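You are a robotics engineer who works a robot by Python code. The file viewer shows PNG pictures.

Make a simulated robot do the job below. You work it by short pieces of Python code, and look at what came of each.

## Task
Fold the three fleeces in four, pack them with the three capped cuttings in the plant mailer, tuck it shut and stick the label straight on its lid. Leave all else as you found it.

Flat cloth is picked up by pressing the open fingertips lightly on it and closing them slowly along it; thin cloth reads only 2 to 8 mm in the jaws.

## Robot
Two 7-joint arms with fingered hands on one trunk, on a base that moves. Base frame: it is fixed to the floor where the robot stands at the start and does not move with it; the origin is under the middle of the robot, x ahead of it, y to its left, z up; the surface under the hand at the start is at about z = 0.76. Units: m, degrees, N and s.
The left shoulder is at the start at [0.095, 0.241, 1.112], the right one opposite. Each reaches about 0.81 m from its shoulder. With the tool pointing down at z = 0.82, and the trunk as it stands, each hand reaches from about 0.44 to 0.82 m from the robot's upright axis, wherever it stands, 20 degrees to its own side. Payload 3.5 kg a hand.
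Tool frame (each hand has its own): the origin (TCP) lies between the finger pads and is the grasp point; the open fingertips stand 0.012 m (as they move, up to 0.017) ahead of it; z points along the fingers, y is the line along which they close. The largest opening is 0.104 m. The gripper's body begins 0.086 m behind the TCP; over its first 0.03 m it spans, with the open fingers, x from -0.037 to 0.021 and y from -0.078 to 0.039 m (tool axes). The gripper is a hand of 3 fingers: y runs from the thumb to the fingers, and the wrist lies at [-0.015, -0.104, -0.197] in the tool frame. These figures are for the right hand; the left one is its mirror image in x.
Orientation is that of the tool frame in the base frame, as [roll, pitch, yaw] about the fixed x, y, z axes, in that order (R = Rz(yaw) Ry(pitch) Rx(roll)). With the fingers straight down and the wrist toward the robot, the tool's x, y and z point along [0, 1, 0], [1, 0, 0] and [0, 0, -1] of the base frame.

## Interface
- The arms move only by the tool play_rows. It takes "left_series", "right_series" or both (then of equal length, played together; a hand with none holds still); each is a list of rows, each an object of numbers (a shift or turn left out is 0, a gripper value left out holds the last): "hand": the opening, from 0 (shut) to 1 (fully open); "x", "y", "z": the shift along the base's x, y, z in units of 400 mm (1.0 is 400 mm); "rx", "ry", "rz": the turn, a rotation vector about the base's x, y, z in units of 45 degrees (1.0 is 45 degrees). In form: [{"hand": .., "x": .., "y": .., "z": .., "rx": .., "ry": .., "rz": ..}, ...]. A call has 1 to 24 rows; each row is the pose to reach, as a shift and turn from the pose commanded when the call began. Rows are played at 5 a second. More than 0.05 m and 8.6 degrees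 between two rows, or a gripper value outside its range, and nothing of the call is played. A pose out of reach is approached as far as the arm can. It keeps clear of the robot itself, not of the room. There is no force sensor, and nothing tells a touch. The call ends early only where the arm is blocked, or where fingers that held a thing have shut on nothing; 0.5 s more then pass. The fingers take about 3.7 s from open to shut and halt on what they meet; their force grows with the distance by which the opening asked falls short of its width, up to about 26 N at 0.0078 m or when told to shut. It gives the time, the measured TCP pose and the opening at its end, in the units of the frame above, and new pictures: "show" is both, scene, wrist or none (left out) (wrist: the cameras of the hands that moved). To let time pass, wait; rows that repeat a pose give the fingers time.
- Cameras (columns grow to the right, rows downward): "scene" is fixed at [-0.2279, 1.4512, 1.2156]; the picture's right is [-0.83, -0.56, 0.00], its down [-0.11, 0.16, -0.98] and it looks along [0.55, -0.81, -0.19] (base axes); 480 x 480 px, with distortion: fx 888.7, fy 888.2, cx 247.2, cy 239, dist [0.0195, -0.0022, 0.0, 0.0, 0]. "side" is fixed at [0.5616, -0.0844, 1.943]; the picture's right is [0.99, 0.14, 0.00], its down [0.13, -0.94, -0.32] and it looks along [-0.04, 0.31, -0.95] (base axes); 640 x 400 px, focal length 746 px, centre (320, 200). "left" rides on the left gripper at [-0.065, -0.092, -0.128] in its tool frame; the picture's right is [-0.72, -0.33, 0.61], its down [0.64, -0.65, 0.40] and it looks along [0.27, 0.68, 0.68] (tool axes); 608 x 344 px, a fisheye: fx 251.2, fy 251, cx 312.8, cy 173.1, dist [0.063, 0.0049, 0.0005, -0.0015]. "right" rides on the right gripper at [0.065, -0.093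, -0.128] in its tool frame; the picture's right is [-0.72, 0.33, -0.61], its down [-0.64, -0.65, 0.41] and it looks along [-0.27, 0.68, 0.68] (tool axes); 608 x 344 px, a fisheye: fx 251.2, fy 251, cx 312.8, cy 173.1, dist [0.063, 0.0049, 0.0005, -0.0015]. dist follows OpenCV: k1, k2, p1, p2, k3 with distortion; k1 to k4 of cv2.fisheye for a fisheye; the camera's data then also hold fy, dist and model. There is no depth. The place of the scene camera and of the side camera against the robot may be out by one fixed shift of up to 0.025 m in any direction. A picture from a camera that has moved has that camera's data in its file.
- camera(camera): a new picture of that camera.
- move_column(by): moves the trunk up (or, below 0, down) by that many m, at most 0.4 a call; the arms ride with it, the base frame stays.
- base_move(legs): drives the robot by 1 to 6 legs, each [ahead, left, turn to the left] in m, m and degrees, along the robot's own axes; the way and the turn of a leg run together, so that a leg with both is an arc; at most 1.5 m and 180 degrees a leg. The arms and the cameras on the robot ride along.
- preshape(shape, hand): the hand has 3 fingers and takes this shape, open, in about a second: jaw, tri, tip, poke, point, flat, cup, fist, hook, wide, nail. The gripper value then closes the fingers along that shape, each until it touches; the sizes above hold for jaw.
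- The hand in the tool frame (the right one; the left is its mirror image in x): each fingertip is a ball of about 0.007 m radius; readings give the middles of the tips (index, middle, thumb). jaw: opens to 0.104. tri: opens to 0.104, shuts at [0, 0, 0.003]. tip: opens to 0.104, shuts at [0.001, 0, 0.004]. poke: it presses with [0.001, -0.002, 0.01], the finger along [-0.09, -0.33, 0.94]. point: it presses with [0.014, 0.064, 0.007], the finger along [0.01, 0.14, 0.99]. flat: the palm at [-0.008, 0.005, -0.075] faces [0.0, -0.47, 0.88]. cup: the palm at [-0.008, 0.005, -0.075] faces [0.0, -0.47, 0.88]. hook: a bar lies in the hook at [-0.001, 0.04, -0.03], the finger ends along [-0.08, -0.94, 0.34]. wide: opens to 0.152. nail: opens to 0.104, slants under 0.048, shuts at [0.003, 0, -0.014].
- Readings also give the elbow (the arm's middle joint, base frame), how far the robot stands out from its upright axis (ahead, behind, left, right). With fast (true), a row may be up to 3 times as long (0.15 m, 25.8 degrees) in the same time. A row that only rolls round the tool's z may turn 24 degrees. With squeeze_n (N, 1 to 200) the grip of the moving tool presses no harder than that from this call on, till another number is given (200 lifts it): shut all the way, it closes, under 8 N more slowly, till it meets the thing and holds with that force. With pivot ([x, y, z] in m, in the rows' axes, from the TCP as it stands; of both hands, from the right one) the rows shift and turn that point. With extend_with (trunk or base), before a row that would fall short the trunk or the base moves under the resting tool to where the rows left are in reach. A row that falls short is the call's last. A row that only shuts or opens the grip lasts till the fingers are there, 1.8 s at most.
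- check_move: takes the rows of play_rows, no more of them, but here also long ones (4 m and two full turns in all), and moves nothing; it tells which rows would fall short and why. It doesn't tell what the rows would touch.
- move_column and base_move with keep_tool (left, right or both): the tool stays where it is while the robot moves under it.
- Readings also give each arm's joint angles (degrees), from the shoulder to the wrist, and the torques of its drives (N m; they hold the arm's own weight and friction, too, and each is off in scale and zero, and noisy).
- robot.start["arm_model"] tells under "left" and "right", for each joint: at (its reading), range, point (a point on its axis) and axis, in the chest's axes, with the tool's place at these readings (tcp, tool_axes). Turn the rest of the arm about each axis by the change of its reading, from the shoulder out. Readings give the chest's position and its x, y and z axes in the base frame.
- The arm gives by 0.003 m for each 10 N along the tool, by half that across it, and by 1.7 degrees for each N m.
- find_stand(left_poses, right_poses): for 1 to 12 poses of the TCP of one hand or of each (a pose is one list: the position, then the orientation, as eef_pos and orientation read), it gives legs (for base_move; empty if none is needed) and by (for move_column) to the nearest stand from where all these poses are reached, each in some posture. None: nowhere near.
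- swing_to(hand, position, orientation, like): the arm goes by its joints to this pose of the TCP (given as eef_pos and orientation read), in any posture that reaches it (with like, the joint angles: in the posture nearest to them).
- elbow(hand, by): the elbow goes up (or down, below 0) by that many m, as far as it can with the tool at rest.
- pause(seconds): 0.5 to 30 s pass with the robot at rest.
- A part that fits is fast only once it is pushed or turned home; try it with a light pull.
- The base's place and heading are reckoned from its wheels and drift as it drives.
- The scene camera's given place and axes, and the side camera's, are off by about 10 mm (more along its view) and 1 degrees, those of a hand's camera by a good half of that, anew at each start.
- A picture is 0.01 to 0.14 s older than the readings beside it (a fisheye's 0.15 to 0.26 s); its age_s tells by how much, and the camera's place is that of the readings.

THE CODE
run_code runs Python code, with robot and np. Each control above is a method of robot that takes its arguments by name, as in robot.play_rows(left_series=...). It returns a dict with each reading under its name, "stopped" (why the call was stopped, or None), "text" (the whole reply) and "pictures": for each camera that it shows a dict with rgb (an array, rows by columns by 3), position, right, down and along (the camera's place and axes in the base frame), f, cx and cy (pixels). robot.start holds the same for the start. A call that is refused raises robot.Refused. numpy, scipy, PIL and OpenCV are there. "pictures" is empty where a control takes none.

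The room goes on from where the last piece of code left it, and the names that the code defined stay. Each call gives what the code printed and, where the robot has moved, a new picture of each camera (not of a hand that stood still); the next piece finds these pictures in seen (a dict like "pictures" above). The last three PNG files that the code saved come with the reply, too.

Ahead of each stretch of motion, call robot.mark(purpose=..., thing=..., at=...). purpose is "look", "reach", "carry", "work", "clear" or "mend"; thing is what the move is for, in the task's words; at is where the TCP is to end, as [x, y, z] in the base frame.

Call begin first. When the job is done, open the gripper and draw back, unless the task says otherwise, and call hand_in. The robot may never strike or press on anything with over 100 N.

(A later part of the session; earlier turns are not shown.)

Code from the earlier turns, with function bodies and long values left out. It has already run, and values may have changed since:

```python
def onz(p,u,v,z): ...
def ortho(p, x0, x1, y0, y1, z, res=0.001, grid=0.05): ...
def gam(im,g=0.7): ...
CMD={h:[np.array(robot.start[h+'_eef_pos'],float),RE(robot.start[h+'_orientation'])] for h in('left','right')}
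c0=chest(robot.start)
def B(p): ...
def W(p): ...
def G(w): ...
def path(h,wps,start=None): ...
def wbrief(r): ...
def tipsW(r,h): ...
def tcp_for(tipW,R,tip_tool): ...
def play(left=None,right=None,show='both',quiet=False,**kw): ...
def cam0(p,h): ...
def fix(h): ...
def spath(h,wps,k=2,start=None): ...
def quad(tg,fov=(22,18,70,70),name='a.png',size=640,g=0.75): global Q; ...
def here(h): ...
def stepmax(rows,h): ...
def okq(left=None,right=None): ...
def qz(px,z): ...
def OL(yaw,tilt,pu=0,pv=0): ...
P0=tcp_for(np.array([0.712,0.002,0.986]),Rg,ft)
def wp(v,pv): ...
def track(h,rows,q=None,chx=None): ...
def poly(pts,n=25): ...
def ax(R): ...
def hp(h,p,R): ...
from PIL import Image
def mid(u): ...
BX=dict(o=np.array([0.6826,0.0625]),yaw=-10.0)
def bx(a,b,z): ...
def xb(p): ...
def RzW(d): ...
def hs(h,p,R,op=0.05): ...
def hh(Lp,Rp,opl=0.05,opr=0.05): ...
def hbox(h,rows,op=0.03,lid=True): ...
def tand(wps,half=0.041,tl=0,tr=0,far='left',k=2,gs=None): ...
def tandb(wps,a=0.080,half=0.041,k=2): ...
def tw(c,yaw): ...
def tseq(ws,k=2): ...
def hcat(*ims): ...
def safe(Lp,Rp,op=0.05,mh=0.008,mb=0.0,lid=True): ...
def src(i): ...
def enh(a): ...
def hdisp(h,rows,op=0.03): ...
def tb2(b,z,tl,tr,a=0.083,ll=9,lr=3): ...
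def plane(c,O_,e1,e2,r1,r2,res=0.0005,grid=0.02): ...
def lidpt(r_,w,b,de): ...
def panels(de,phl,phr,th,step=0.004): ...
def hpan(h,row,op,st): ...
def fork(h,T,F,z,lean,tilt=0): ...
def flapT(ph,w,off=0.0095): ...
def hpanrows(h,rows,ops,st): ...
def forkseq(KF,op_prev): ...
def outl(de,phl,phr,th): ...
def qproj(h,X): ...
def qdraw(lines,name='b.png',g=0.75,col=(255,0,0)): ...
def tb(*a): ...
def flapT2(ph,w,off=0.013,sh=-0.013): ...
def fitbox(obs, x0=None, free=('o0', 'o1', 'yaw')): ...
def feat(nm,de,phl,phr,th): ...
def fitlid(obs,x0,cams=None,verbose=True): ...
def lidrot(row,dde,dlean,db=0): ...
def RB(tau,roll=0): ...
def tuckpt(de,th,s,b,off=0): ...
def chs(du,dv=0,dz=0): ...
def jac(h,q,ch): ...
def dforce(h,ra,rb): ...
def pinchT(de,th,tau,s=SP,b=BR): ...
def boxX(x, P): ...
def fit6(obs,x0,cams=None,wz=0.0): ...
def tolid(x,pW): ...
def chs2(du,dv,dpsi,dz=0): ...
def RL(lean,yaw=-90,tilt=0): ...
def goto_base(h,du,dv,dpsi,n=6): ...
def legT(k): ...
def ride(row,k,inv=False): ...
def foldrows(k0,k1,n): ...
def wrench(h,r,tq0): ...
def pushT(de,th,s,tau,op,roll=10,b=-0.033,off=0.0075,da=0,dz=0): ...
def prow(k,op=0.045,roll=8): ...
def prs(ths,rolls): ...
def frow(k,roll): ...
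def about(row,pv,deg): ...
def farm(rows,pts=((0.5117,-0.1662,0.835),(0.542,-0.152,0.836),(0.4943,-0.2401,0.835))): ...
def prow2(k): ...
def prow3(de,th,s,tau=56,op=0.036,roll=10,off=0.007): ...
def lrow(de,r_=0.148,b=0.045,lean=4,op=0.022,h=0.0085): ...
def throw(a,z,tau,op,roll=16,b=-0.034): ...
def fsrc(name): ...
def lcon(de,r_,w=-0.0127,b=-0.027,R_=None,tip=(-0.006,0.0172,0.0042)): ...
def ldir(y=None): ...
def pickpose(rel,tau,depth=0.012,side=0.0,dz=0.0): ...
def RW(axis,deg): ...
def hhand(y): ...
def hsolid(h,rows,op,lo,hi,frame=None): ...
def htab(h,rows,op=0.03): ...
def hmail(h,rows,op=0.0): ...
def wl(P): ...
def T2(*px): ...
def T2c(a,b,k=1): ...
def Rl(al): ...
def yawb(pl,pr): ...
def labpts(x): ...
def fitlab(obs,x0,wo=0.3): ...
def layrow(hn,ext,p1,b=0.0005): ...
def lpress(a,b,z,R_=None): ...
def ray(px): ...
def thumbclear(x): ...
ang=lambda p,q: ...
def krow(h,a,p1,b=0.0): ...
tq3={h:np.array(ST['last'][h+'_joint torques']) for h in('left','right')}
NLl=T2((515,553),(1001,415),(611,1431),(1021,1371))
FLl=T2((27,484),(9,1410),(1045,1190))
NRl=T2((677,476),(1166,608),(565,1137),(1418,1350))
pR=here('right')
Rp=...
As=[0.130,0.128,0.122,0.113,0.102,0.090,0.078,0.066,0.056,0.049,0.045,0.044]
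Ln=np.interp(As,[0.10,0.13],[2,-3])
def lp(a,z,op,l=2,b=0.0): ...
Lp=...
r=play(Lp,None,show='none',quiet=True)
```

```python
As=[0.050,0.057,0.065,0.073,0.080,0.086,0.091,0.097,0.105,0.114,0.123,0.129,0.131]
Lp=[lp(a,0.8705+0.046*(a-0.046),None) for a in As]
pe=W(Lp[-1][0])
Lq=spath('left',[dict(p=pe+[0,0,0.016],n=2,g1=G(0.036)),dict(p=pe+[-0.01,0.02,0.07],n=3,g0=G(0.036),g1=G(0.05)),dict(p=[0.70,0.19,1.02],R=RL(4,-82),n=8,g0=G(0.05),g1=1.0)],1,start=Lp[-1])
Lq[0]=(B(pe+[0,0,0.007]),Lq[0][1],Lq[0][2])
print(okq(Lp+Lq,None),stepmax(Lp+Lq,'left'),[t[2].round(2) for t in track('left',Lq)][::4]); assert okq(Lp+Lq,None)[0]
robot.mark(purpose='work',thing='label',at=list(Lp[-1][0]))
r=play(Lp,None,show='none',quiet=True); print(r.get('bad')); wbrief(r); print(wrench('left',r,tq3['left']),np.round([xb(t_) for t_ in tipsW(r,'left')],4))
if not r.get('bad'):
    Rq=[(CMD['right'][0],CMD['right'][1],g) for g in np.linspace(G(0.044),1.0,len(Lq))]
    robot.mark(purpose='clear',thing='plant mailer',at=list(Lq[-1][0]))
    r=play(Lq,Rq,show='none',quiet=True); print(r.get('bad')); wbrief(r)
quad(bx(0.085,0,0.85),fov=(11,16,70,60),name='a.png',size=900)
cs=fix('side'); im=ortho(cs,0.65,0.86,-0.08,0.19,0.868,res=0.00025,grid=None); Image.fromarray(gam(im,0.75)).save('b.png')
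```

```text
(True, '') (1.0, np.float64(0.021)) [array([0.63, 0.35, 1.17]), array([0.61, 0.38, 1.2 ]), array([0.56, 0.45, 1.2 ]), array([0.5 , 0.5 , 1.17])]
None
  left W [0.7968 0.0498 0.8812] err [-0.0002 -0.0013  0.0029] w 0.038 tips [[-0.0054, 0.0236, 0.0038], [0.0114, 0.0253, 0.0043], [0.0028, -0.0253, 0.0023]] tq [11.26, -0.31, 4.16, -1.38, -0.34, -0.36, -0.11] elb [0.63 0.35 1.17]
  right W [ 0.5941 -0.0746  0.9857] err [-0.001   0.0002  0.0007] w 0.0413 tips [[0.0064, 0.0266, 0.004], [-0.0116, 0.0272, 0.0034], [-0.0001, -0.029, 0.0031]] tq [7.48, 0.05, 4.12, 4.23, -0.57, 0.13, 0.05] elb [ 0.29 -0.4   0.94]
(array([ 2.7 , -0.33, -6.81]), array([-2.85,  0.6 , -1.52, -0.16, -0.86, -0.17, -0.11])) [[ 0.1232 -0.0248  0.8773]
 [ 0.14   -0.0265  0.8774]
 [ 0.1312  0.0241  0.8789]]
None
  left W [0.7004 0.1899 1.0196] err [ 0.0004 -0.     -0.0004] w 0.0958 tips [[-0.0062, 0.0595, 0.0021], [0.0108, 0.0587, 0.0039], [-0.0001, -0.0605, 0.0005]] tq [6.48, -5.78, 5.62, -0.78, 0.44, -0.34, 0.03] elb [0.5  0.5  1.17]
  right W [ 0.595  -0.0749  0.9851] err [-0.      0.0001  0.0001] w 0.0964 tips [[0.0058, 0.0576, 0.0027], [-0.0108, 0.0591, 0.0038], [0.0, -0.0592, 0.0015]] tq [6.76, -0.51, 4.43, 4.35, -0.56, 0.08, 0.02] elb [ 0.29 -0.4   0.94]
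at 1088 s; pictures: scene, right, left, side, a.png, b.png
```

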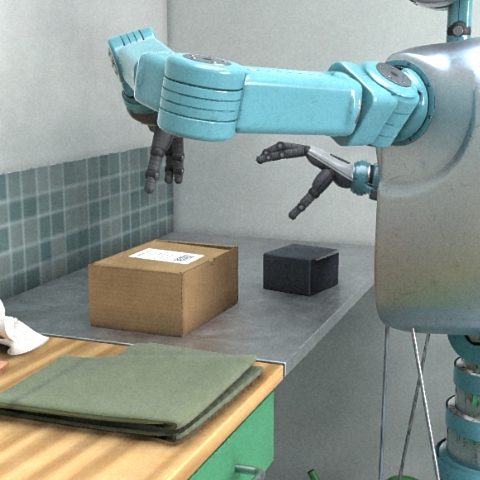

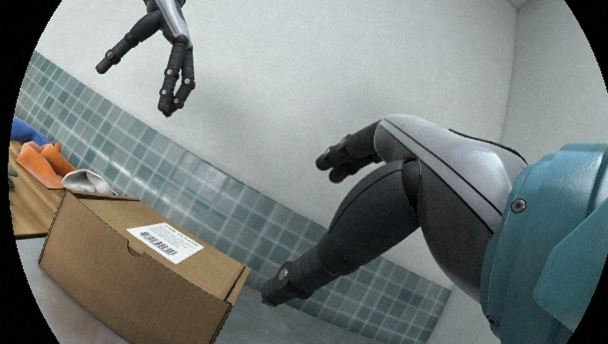

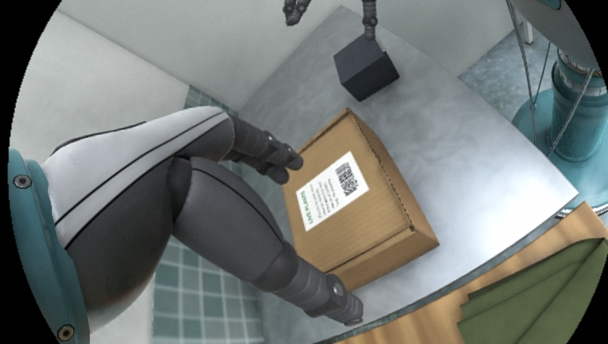

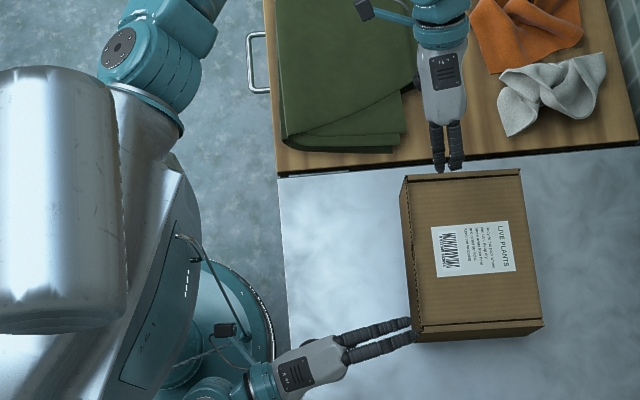

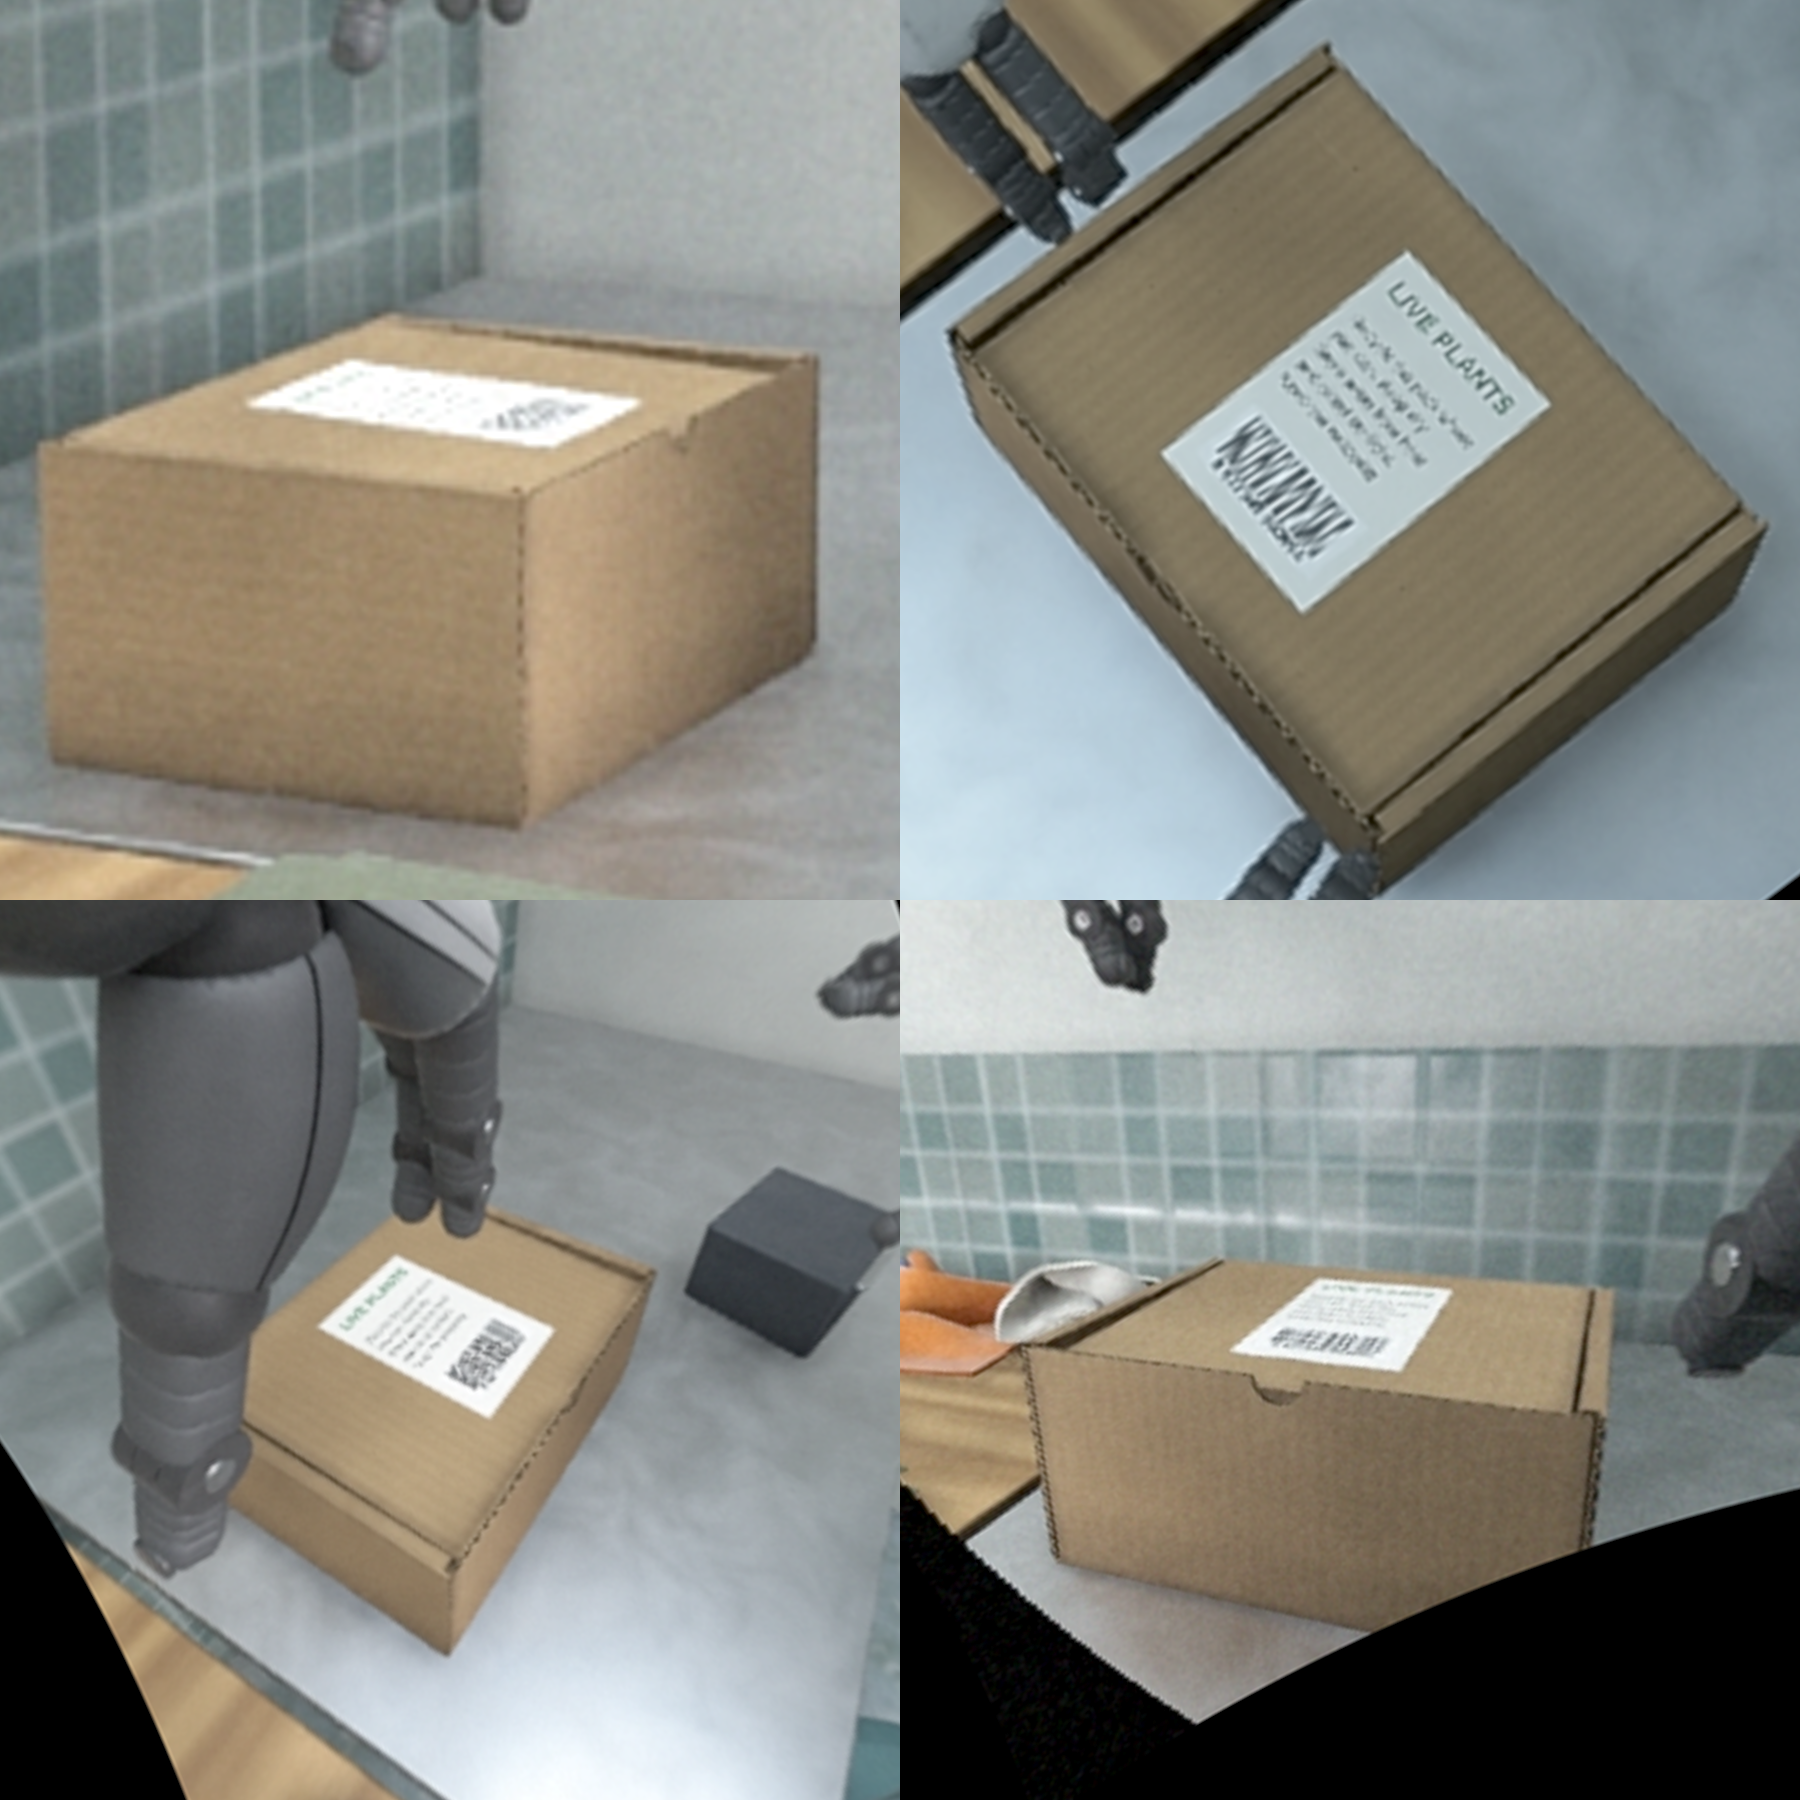

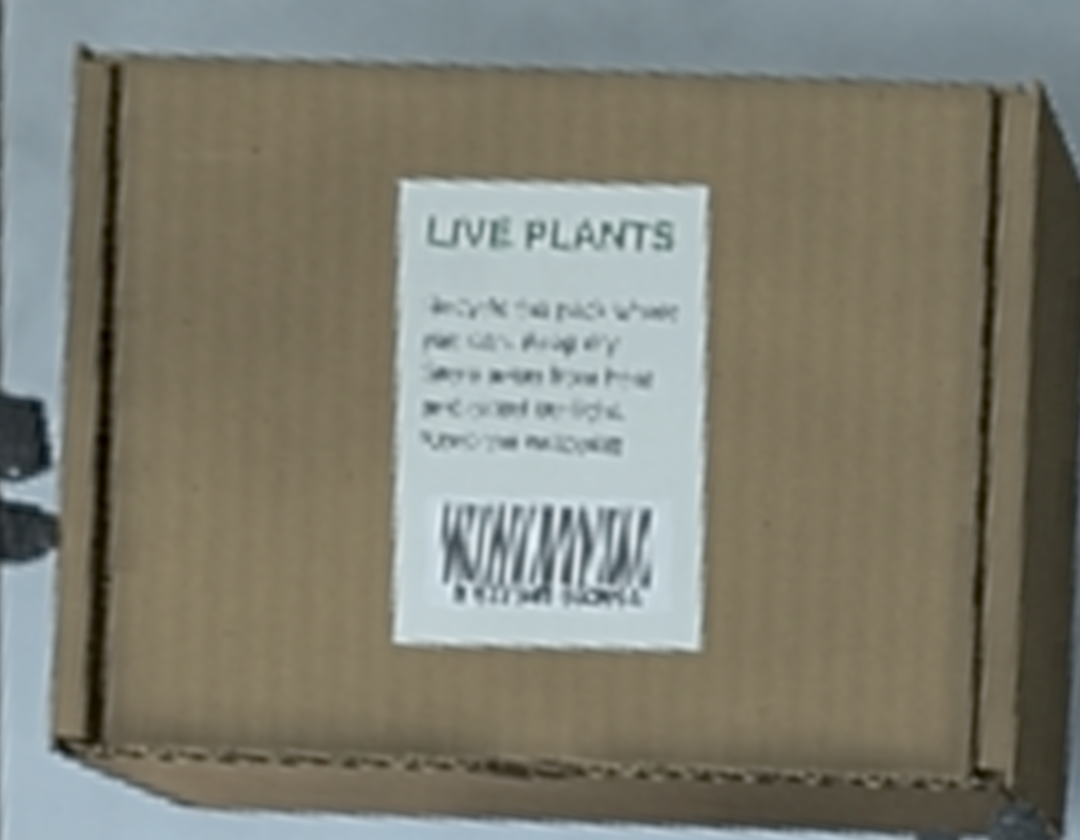

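```python
P_={k:qz(px,z) for k,px,z in (('FL',(1408,250),0.869),('FR',(1551,404),0.869),('NL',(1161,455),0.864),('NR',(1302,613),0.864))}
print('label long edges',ang(P_['FL'],P_['NL']),ang(P_['FR'],P_['NR']),'short',yawb(P_['FL'],P_['FR'])[0],yawb(P_['NL'],P_['NR'])[0],'mailer',BX['yaw'])
print({k:xb(v).round(3) for k,v in P_.items()})
s0,d0=robot.start['pictures']['scene']['rgb'],robot.start['pictures']['side']['rgb']
s1=robot.camera(camera='scene')['pictures']['scene']['rgb']; d1=robot.camera(camera='side')['pictures']['side']['rgb']
Image.fromarray(np.concatenate([s0,s1],1)).resize((1728,864)).save('a.png'); Image.fromarray(np.concatenate([d0,d1],1)).resize((1792,560)).save('b.png')
```

```text
label long edges -1.16 -1.46 short -1.34 -1.08 mailer -1.85
{'FL': array([0.146, 0.039, 0.869]), 'FR': array([ 0.146, -0.038,  0.869]), 'NL': array([0.03 , 0.038, 0.864]), 'NR': array([ 0.031, -0.038,  0.864])}
at 1090 s; pictures: a.png, b.png
```

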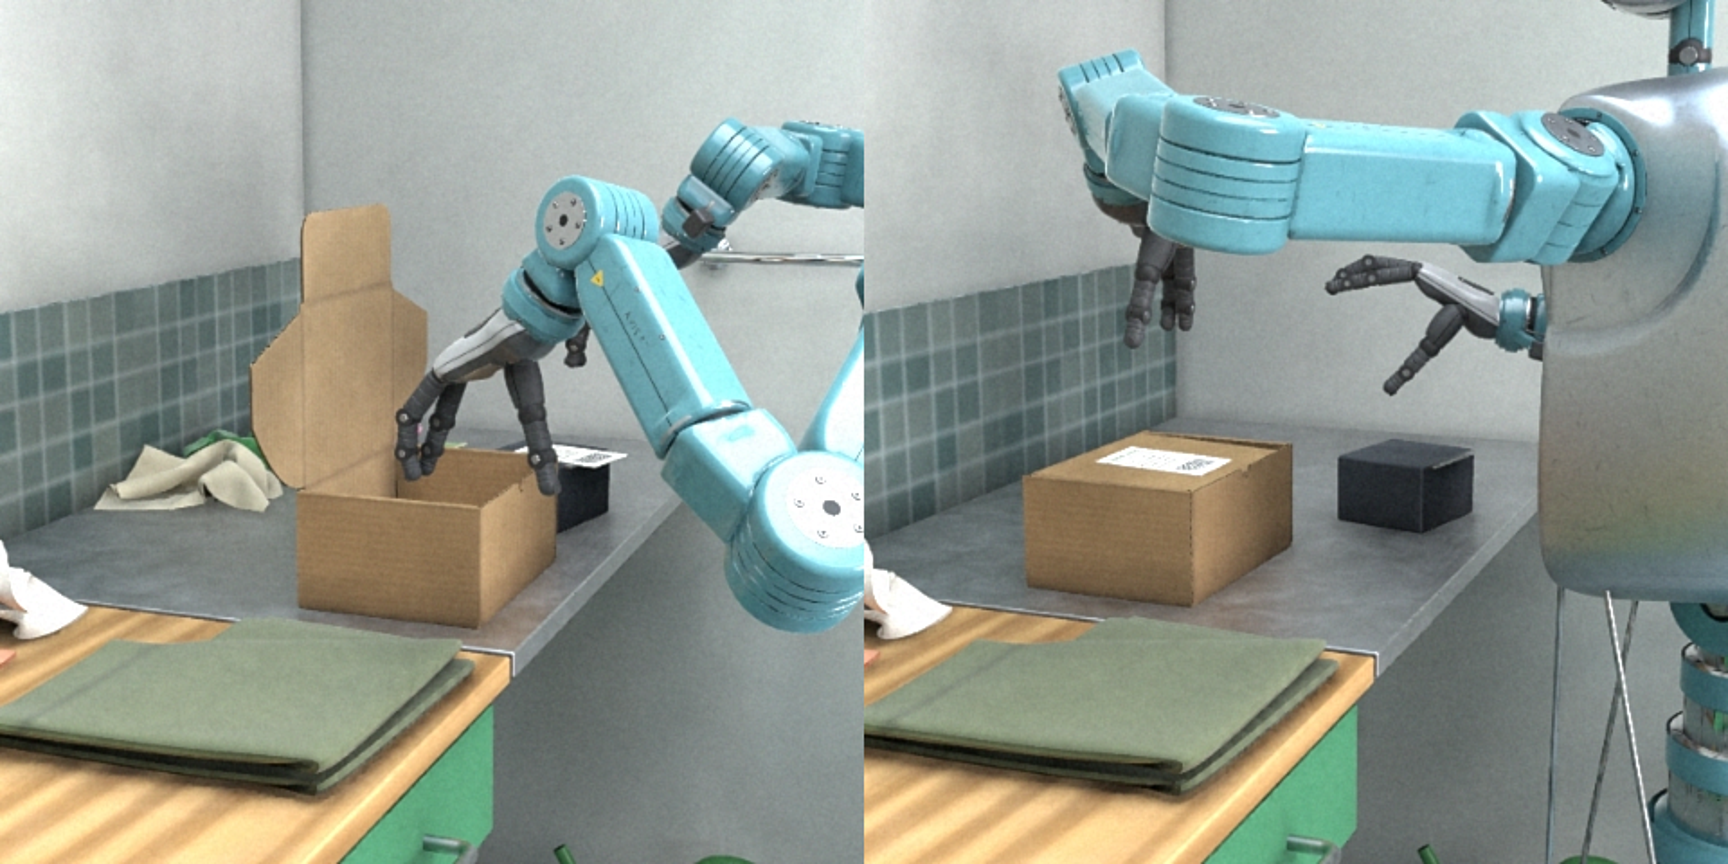

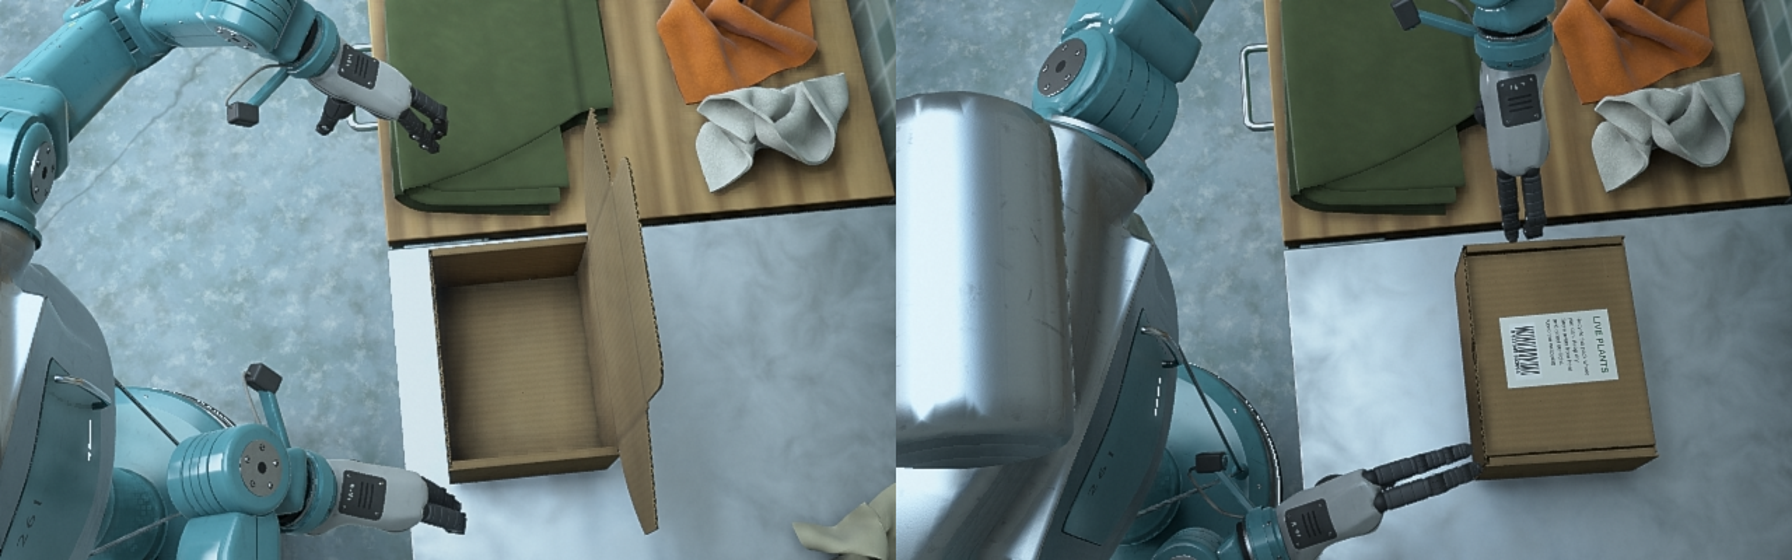

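```python
c0=cam0(P0['side'],'side')
fl0,fr0,bl0=[np.array(onz(c0,u/1.4,v/1.4,0.87)) for u,v in((429,250),(449,472),(588,233))]
o0=(fl0+fr0)/2; print(fl0.round(4),fr0.round(4),bl0.round(4),o0.round(4),yawb(fl0,fr0),ang(bl0,fl0),'now',BX)
OPP=0.085
def pushrow(o,yaw,gap=0.0,z=0.846):
    d,l=ldir(yaw); R_=RzW(yaw)*OL(-90+3.4,0,-9,0)
    A=ax(R_); o3=np.array([o[0],o[1],z]); ti=np.array([-0.006,0.007+OPP/2,0.003]); tt_=np.array([0,-0.008-OPP/2,0.002])
    mid=(ti+tt_)/2@A
    return (B(o3+d*(0.172+0.0085+gap)-mid),R_,None),((ti-tt_)@A)@d
print(pushrow(BX['o'],BX['yaw'])[1])
```

```text
Traceback (most recent call last):
  File "code518", line 1, in <module>
    c0=cam0(P0['side'],'side')
            ~~^^^^^^^^
IndexError: only integers, slices (`:`), ellipsis (`...`), numpy.newaxis (`None`) and integer or boolean arrays are valid indices
at 1090 s; pictures: none, as the robot has not moved
```

```python
c0=fix('side')
fl0,fr0,bl0=[np.array(onz(c0,u/1.4,v/1.4,0.87)) for u,v in((429,250),(449,472),(588,233))]
o0=(fl0+fr0)/2; print(fl0.round(4),fr0.round(4),bl0.round(4),o0.round(4),yawb(fl0,fr0),ang(bl0,fl0),'now',BX)
print('check now',[np.array(onz(c0,(u-896)/1.4,v/1.4,0.87)).round(4) for u,v in((1462,245),(1486,468))])
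OPP=0.085
def pushrow(o,yaw,gap=0.0,z=0.848,lean=-10):
    d,l=ldir(yaw); R_=RzW(yaw)*OL(-90,0,lean,0)
    ti=np.array([-0.006,0.007+OPP/2,0.003]); tt_=np.array([0,-0.008-OPP/2,0.002])
    e=(ti-tt_)@ax(R_); R_=RzW(-np.degrees(np.arctan2(e@d,-(e@l))))*R_
    A=ax(R_); o3=np.array([o[0],o[1],z]); mid=(ti+tt_)/2@A
    return (B(o3+d*(0.172+0.0085+gap)-mid),R_,None),((ti-tt_)@A)@d
x_,e_=pushrow(BX['o'],BX['yaw']); print(W(x_[0]),e_)
P,rad=hs('left',W(x_[0]),x_[1],OPP); Pb=np.array([xb(q) for q in P]); print(np.c_[Pb,(np.linalg.norm(np.maximum(np.maximum(np.array([0,-0.118,0.76])-Pb,Pb-np.array([0.172,0.118,0.87])),0),axis=1)-rad)].round(3)[:14])
```

```text
[0.5224 0.1857 0.87  ] [ 0.5207 -0.0555  0.87  ] [0.6971 0.1879 0.87  ] [0.5216 0.0651 0.87  ] (np.float64(-0.41), np.float64(0.2412), np.float64(0.0)) 0.7 now {'o': array([0.6685, 0.0552]), 'yaw': -1.85}
check now [array([0.6714, 0.1764, 0.87  ]), array([ 0.6635, -0.0656,  0.87  ])]
[0.8523 0.049  0.8499] -7.594097216557135e-19
[[ 0.18  -0.05   0.847  0.   ]
 [ 0.197 -0.049  0.844  0.017]
 [ 0.18   0.05   0.847 -0.001]
 [ 0.178 -0.059  0.864 -0.004]
 [ 0.206 -0.057  0.859  0.024]
 [ 0.18  -0.062  0.884  0.005]
 [ 0.211 -0.06   0.878  0.029]
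 [ 0.187 -0.049  0.909  0.031]
 [ 0.213 -0.047  0.904  0.042]
 [ 0.193 -0.03   0.932  0.052]
 [ 0.22  -0.028  0.927  0.061]
 [ 0.183  0.059  0.868  0.   ]
 [ 0.187  0.057  0.889  0.011]
 [ 0.193  0.045  0.919  0.035]]
at 1092 s; pictures: none, as the robot has not moved
```

```python
oA=BX['o'].copy(); yA=BX['yaw']; oB=np.array([0.524,0.063]); yB=-0.3
xa=pushrow(oA,yA,0.011,0.855)[0]
La=spath('left',[dict(p=[0.80,0.10,0.975],R=RL(-4,-86),n=4,g0=0.93,g1=G(OPP)),dict(p=W(xa[0])+[0,0.004,0.055],R=xa[1],n=3,g1=G(OPP)),dict(p=W(xa[0]),R=xa[1],n=3,g1=G(OPP))],1)
La[-1]=(xa[0],xa[1],G(OPP))
ts_=np.arange(1,15)/14; ts_=0.2*ts_+0.8*ts_**2*(3-2*ts_)
Lb=[pushrow(oA,yA,0.005,0.855)[0],pushrow(oA,yA,0.0,0.855)[0]]+[pushrow(oA+(oB-oA)*t,yA+(yB-yA)*t,0.0,0.855)[0] for t in ts_]
pe=W(Lb[-1][0])
Lc=spath('left',[dict(p=pe+[0.012,0.002,0.02],n=2),dict(p=pe+[0.012,0.025,0.08],n=3),dict(p=[0.69,0.19,1.02],R=RL(0,-82),n=5,g0=G(OPP),g1=1.0)],1,start=Lb[-1])
Ra=path('right',[dict(p=[0.565,-0.15,1.02],n=10)])
Lall=La+Lb+Lc; Rall=Ra+[Ra[-1]]*(len(Lall)-len(Ra))
print(okq(La,Ra),okq(Lall,Rall),stepmax(Lall,'left'),hh(Lall,Rall,OPP,0.1).min(),hmail('left',La,OPP),hdisp('right',Ra,0.1).min())
T_=track('left',Lall); print(max(t[1] for t in T_),[t[2].round(2) for t in T_][::6],track('right',Ra)[-1][2].round(2))
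```

```text
(False, 'right hand would fall short: row 6, 7, 8, 9, 10 (row 6: joint 4 at its end (1 is at the shoulder); short by 0.007 m and 0.0 degrees; the last pose is in reach with the tr') (False, 'right hand would fall short: row 4, 5, 6, 7, 8, 9, 10, 11, 12, 13, 14, 15, 16, 17, 18, 19, 20, 21, 22, 23, 24 (row 4: joint 4 at its end (1 is at the shoulder); short by ') (2.2, np.float64(0.035)) 0.182 [0.126 0.115 0.103 0.089 0.07  0.05  0.032 0.018 0.009 0.006] 0.113
6.554330695530127e-06 [array([0.53, 0.48, 1.18]), array([0.65, 0.28, 1.15]), array([0.65, 0.27, 1.12]), array([0.64, 0.34, 1.14]), array([0.62, 0.38, 1.16]), array([0.59, 0.41, 1.18])] [ 0.24 -0.48  1.01]
at 1095 s; pictures: scene, side
```

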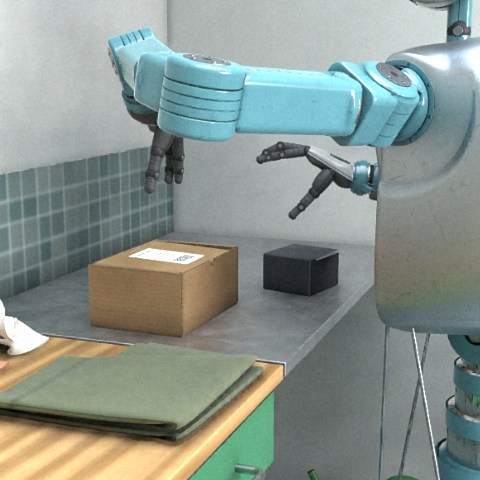

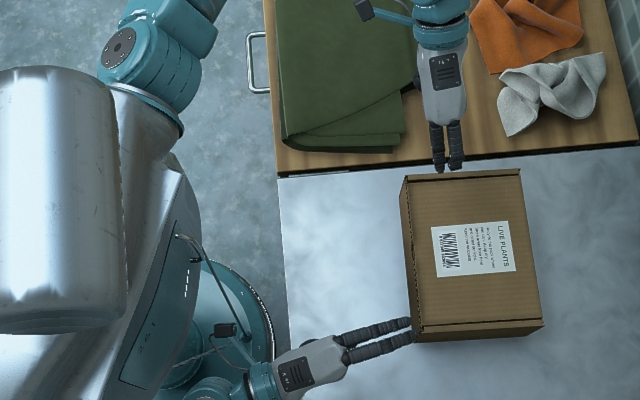

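```python
Ra=path('right',[dict(p=[0.615,-0.175,1.005],n=10)])
Rall=Ra+[Ra[-1]]*(len(Lall)-len(Ra))
ok1,ok2=okq(La,Ra),okq(Lall,Rall); print(ok1,ok2,hh(Lall,Rall,OPP,0.1).min(),hdisp('right',Ra,0.1).min(),track('right',Ra)[-1][2].round(2))
assert ok1[0] and ok2[0]
robot.mark(purpose='reach',thing='plant mailer',at=list(La[-1][0]))
r=play(La,Ra,show='none',quiet=True); print(r.get('bad')); wbrief(r)
quad(bx(0.17,0,0.86),fov=(9,16,80,60),name='a.png',size=600)
```

```text
(True, '') (True, '') 0.182 0.105 [ 0.24 -0.47  1.  ]
None
  left W [0.8632 0.0488 0.8564] err [-0.0001  0.0002 -0.0005] w 0.0852 tips [[-0.0062, 0.0504, 0.0041], [0.0113, 0.0497, 0.0045], [-0.0002, -0.0499, 0.0033]] tq [17.66, 0.54, 3.33, -0.85, 0.54, -0.04, 0.08] elb [0.65 0.25 1.12]
  right W [ 0.6147 -0.1746  1.0053] err [-0.0004  0.0004  0.0003] w 0.0964 tips [[0.0058, 0.0576, 0.0027], [-0.0108, 0.0591, 0.0038], [0.0, -0.0592, 0.0015]] tq [7.27, 3.27, 5.23, 3.21, -0.56, 0.04, 0.14] elb [ 0.24 -0.47  1.  ]
at 1101 s; pictures: scene, right, left, side, a.png
```

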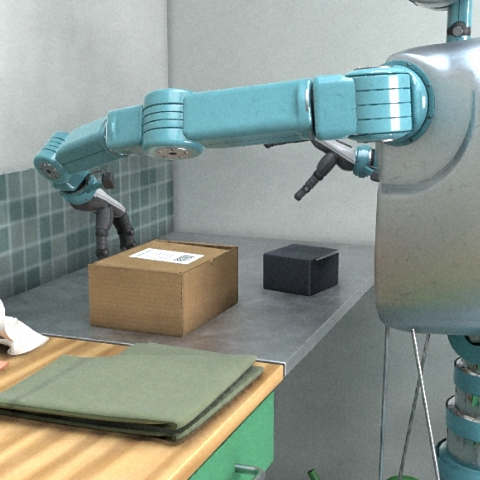

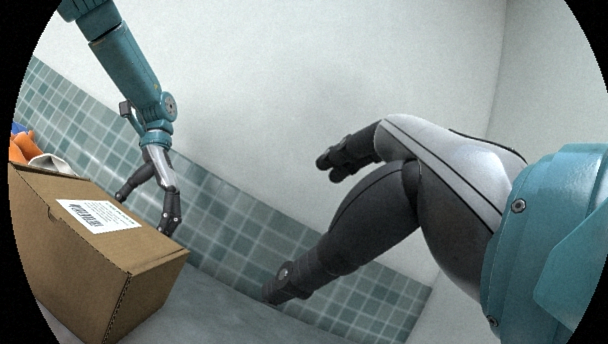

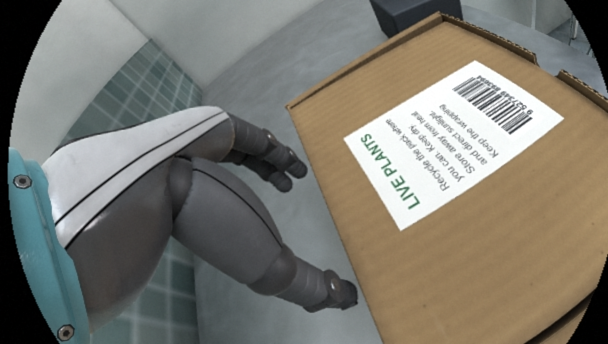

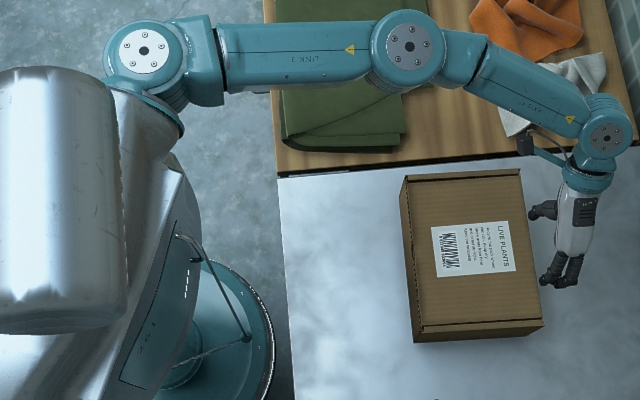

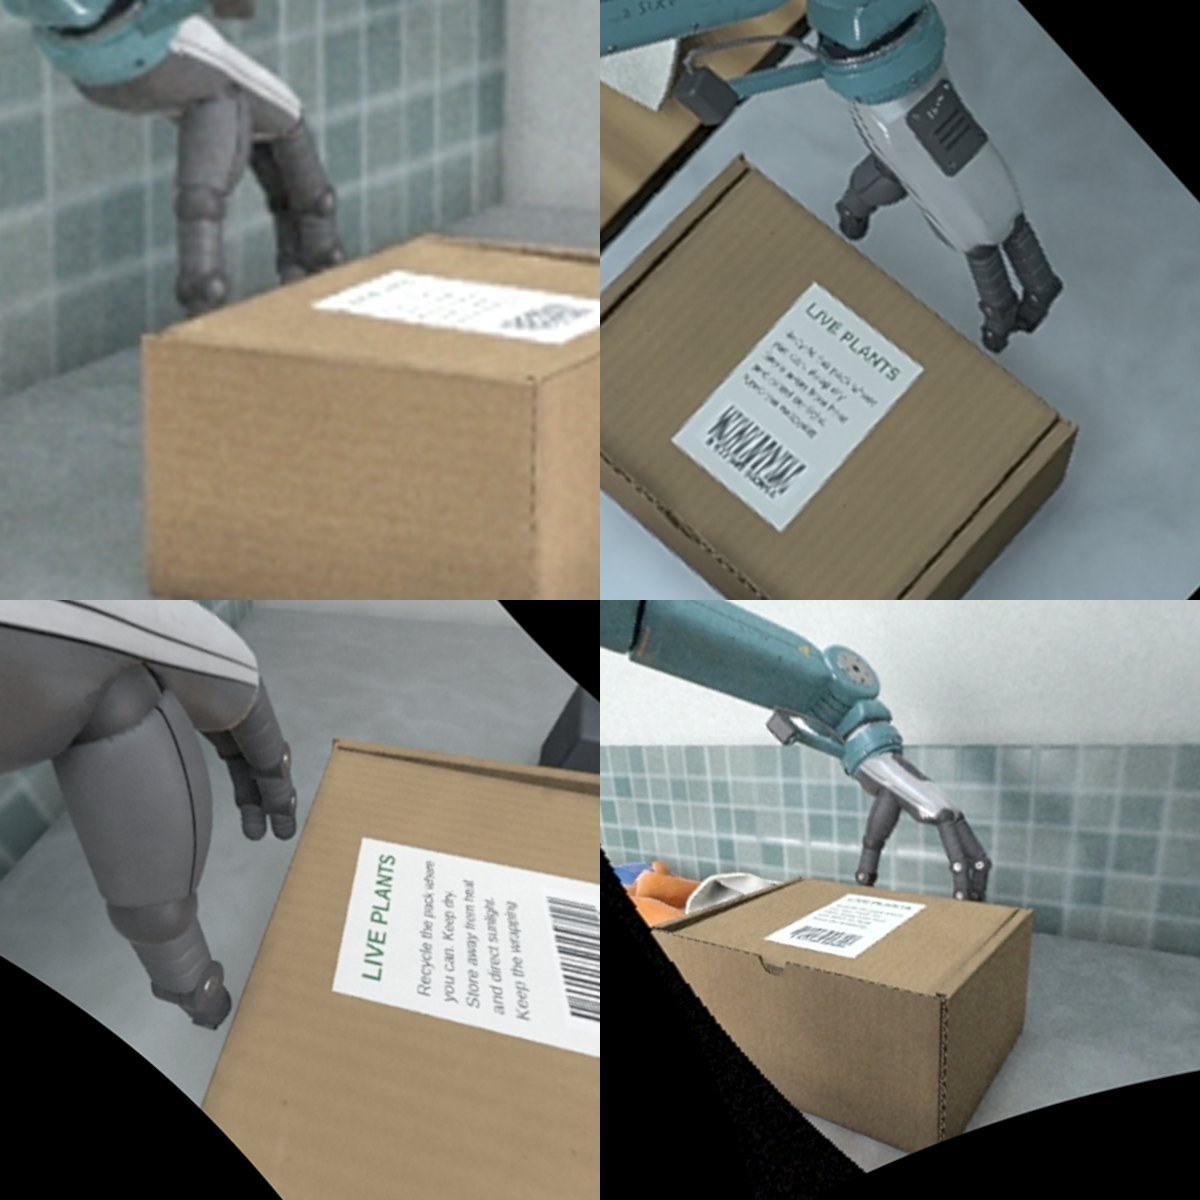

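```python
robot.mark(purpose='carry',thing='plant mailer',at=list(Lb[-1][0]))
r=play(Lb,None,show='none',quiet=True); print(r.get('bad')); wbrief(r)
if not r.get('bad'):
    robot.mark(purpose='clear',thing='plant mailer',at=list(Lc[-1][0]))
    r=play(Lc,None,show='none',quiet=True); print(r.get('bad')); wbrief(r)
BX['o']=oB.copy(); BX['yaw']=yB
quad(bx(0.085,0,0.83),fov=(13,18,80,90),name='a.png',size=900)
```

```text
None
  left W [0.708  0.0613 0.8567] err [ 0.0002 -0.0004 -0.0002] w 0.0803 tips [[-0.005, 0.0445, 0.0044], [0.0113, 0.0482, 0.0041], [-0.0006, -0.0443, 0.0043]] tq [11.74, -1.4, 5.59, -0.1, 0.56, -0.05, 0.01] elb [0.62 0.38 1.17]
  right W [ 0.6149 -0.1749  1.005 ] err [-0.0001  0.0001  0.    ] w 0.0964 tips [[0.0058, 0.0576, 0.0027], [-0.0108, 0.0591, 0.0038], [0.0, -0.0592, 0.0015]] tq [7.7, 2.22, 4.95, 3.51, -0.45, -0.08, 0.1] elb [ 0.24 -0.47  1.  ]
None
  left W [0.6902 0.1897 1.0199] err [ 0.0002 -0.0003 -0.0001] w 0.0963 tips [[-0.0064, 0.0578, 0.0026], [0.0105, 0.0587, 0.0047], [0.0, -0.0589, 0.0022]] tq [6.39, -6.13, 5.43, -0.83, 0.48, -0.34, 0.05] elb [0.5  0.5  1.17]
  right W [ 0.615  -0.1753  1.0048] err [ 0.0001 -0.0002 -0.0002] w 0.0964 tips [[0.0058, 0.0576, 0.0027], [-0.0108, 0.0591, 0.0038], [0.0, -0.0592, 0.0015]] tq [8.08, 1.75, 5.05, 3.79, -0.39, -0.18, -0.01] elb [ 0.24 -0.47  1.  ]
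at 1109 s; pictures: scene, left, side, a.png
```

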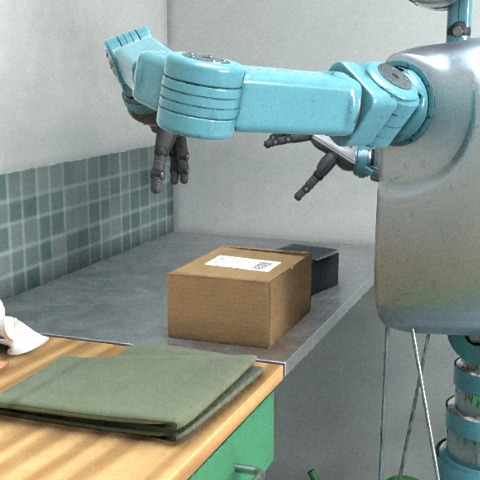

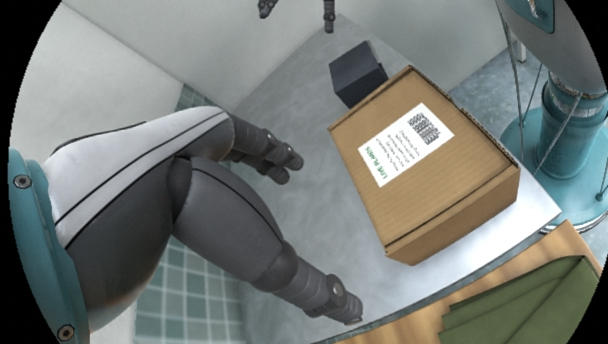

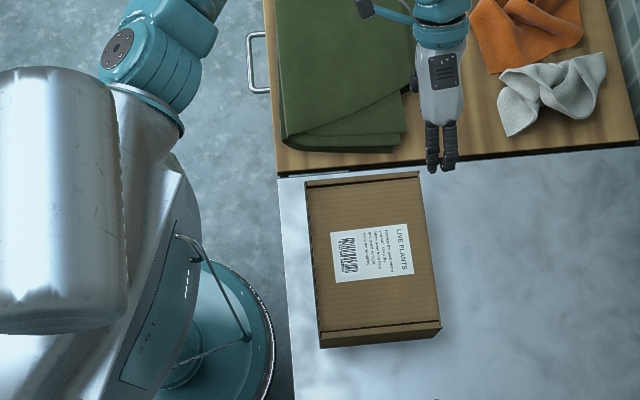

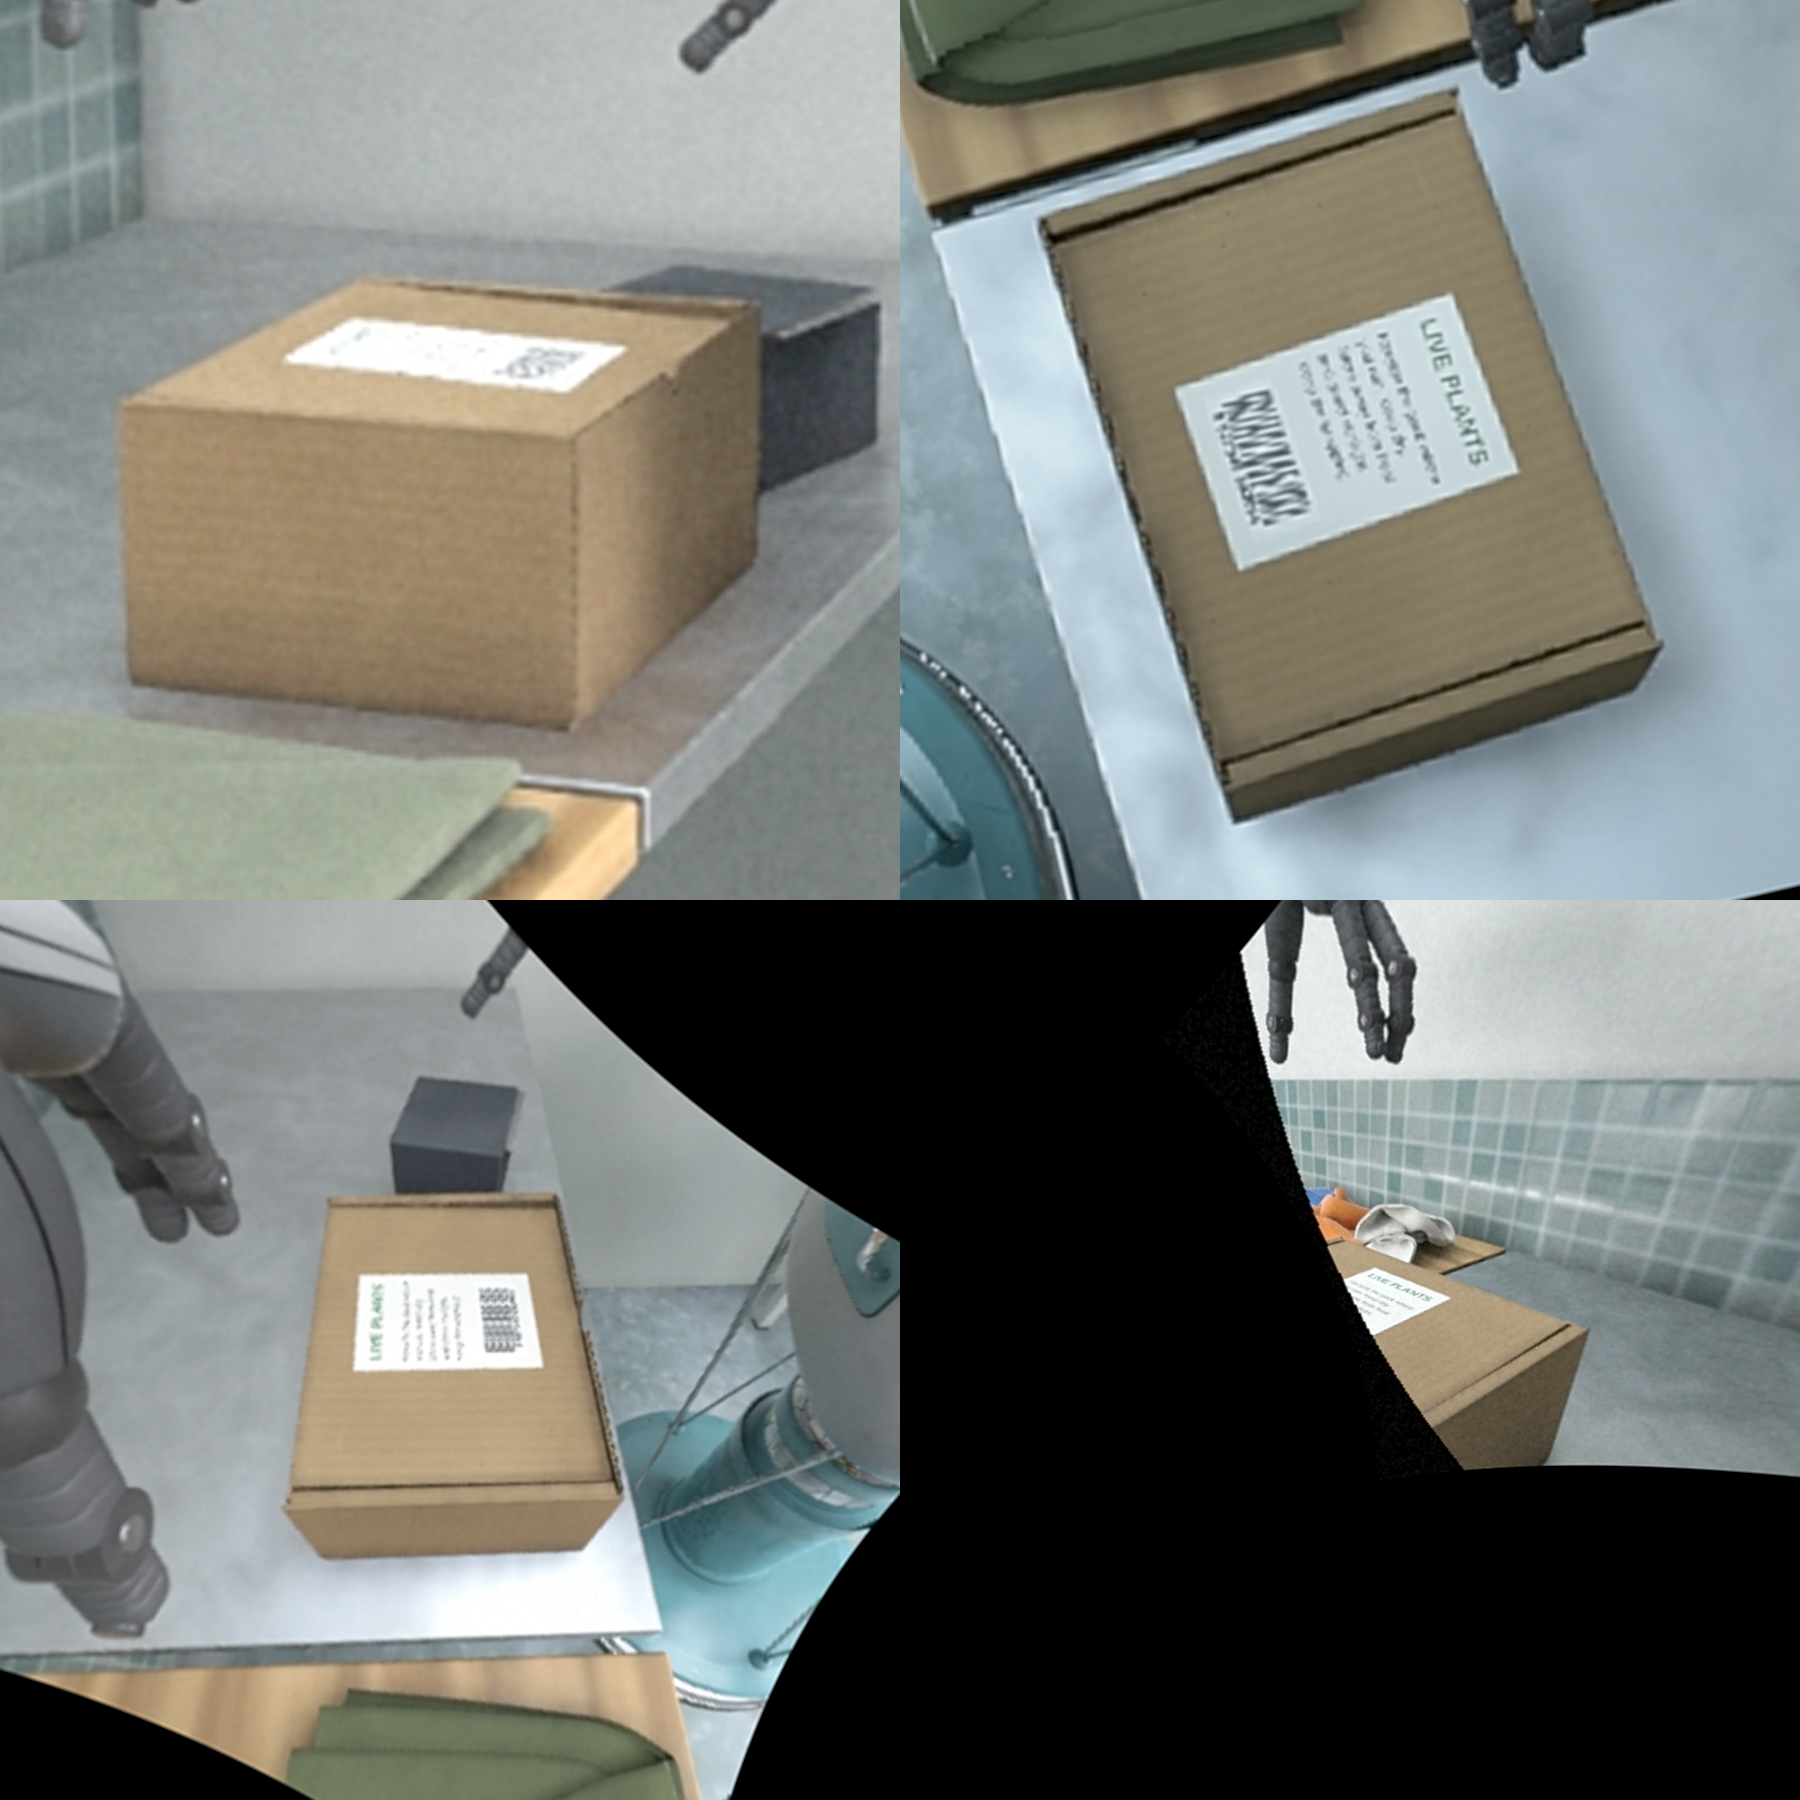

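Request:
hand_in()

```text
Handed in.
```

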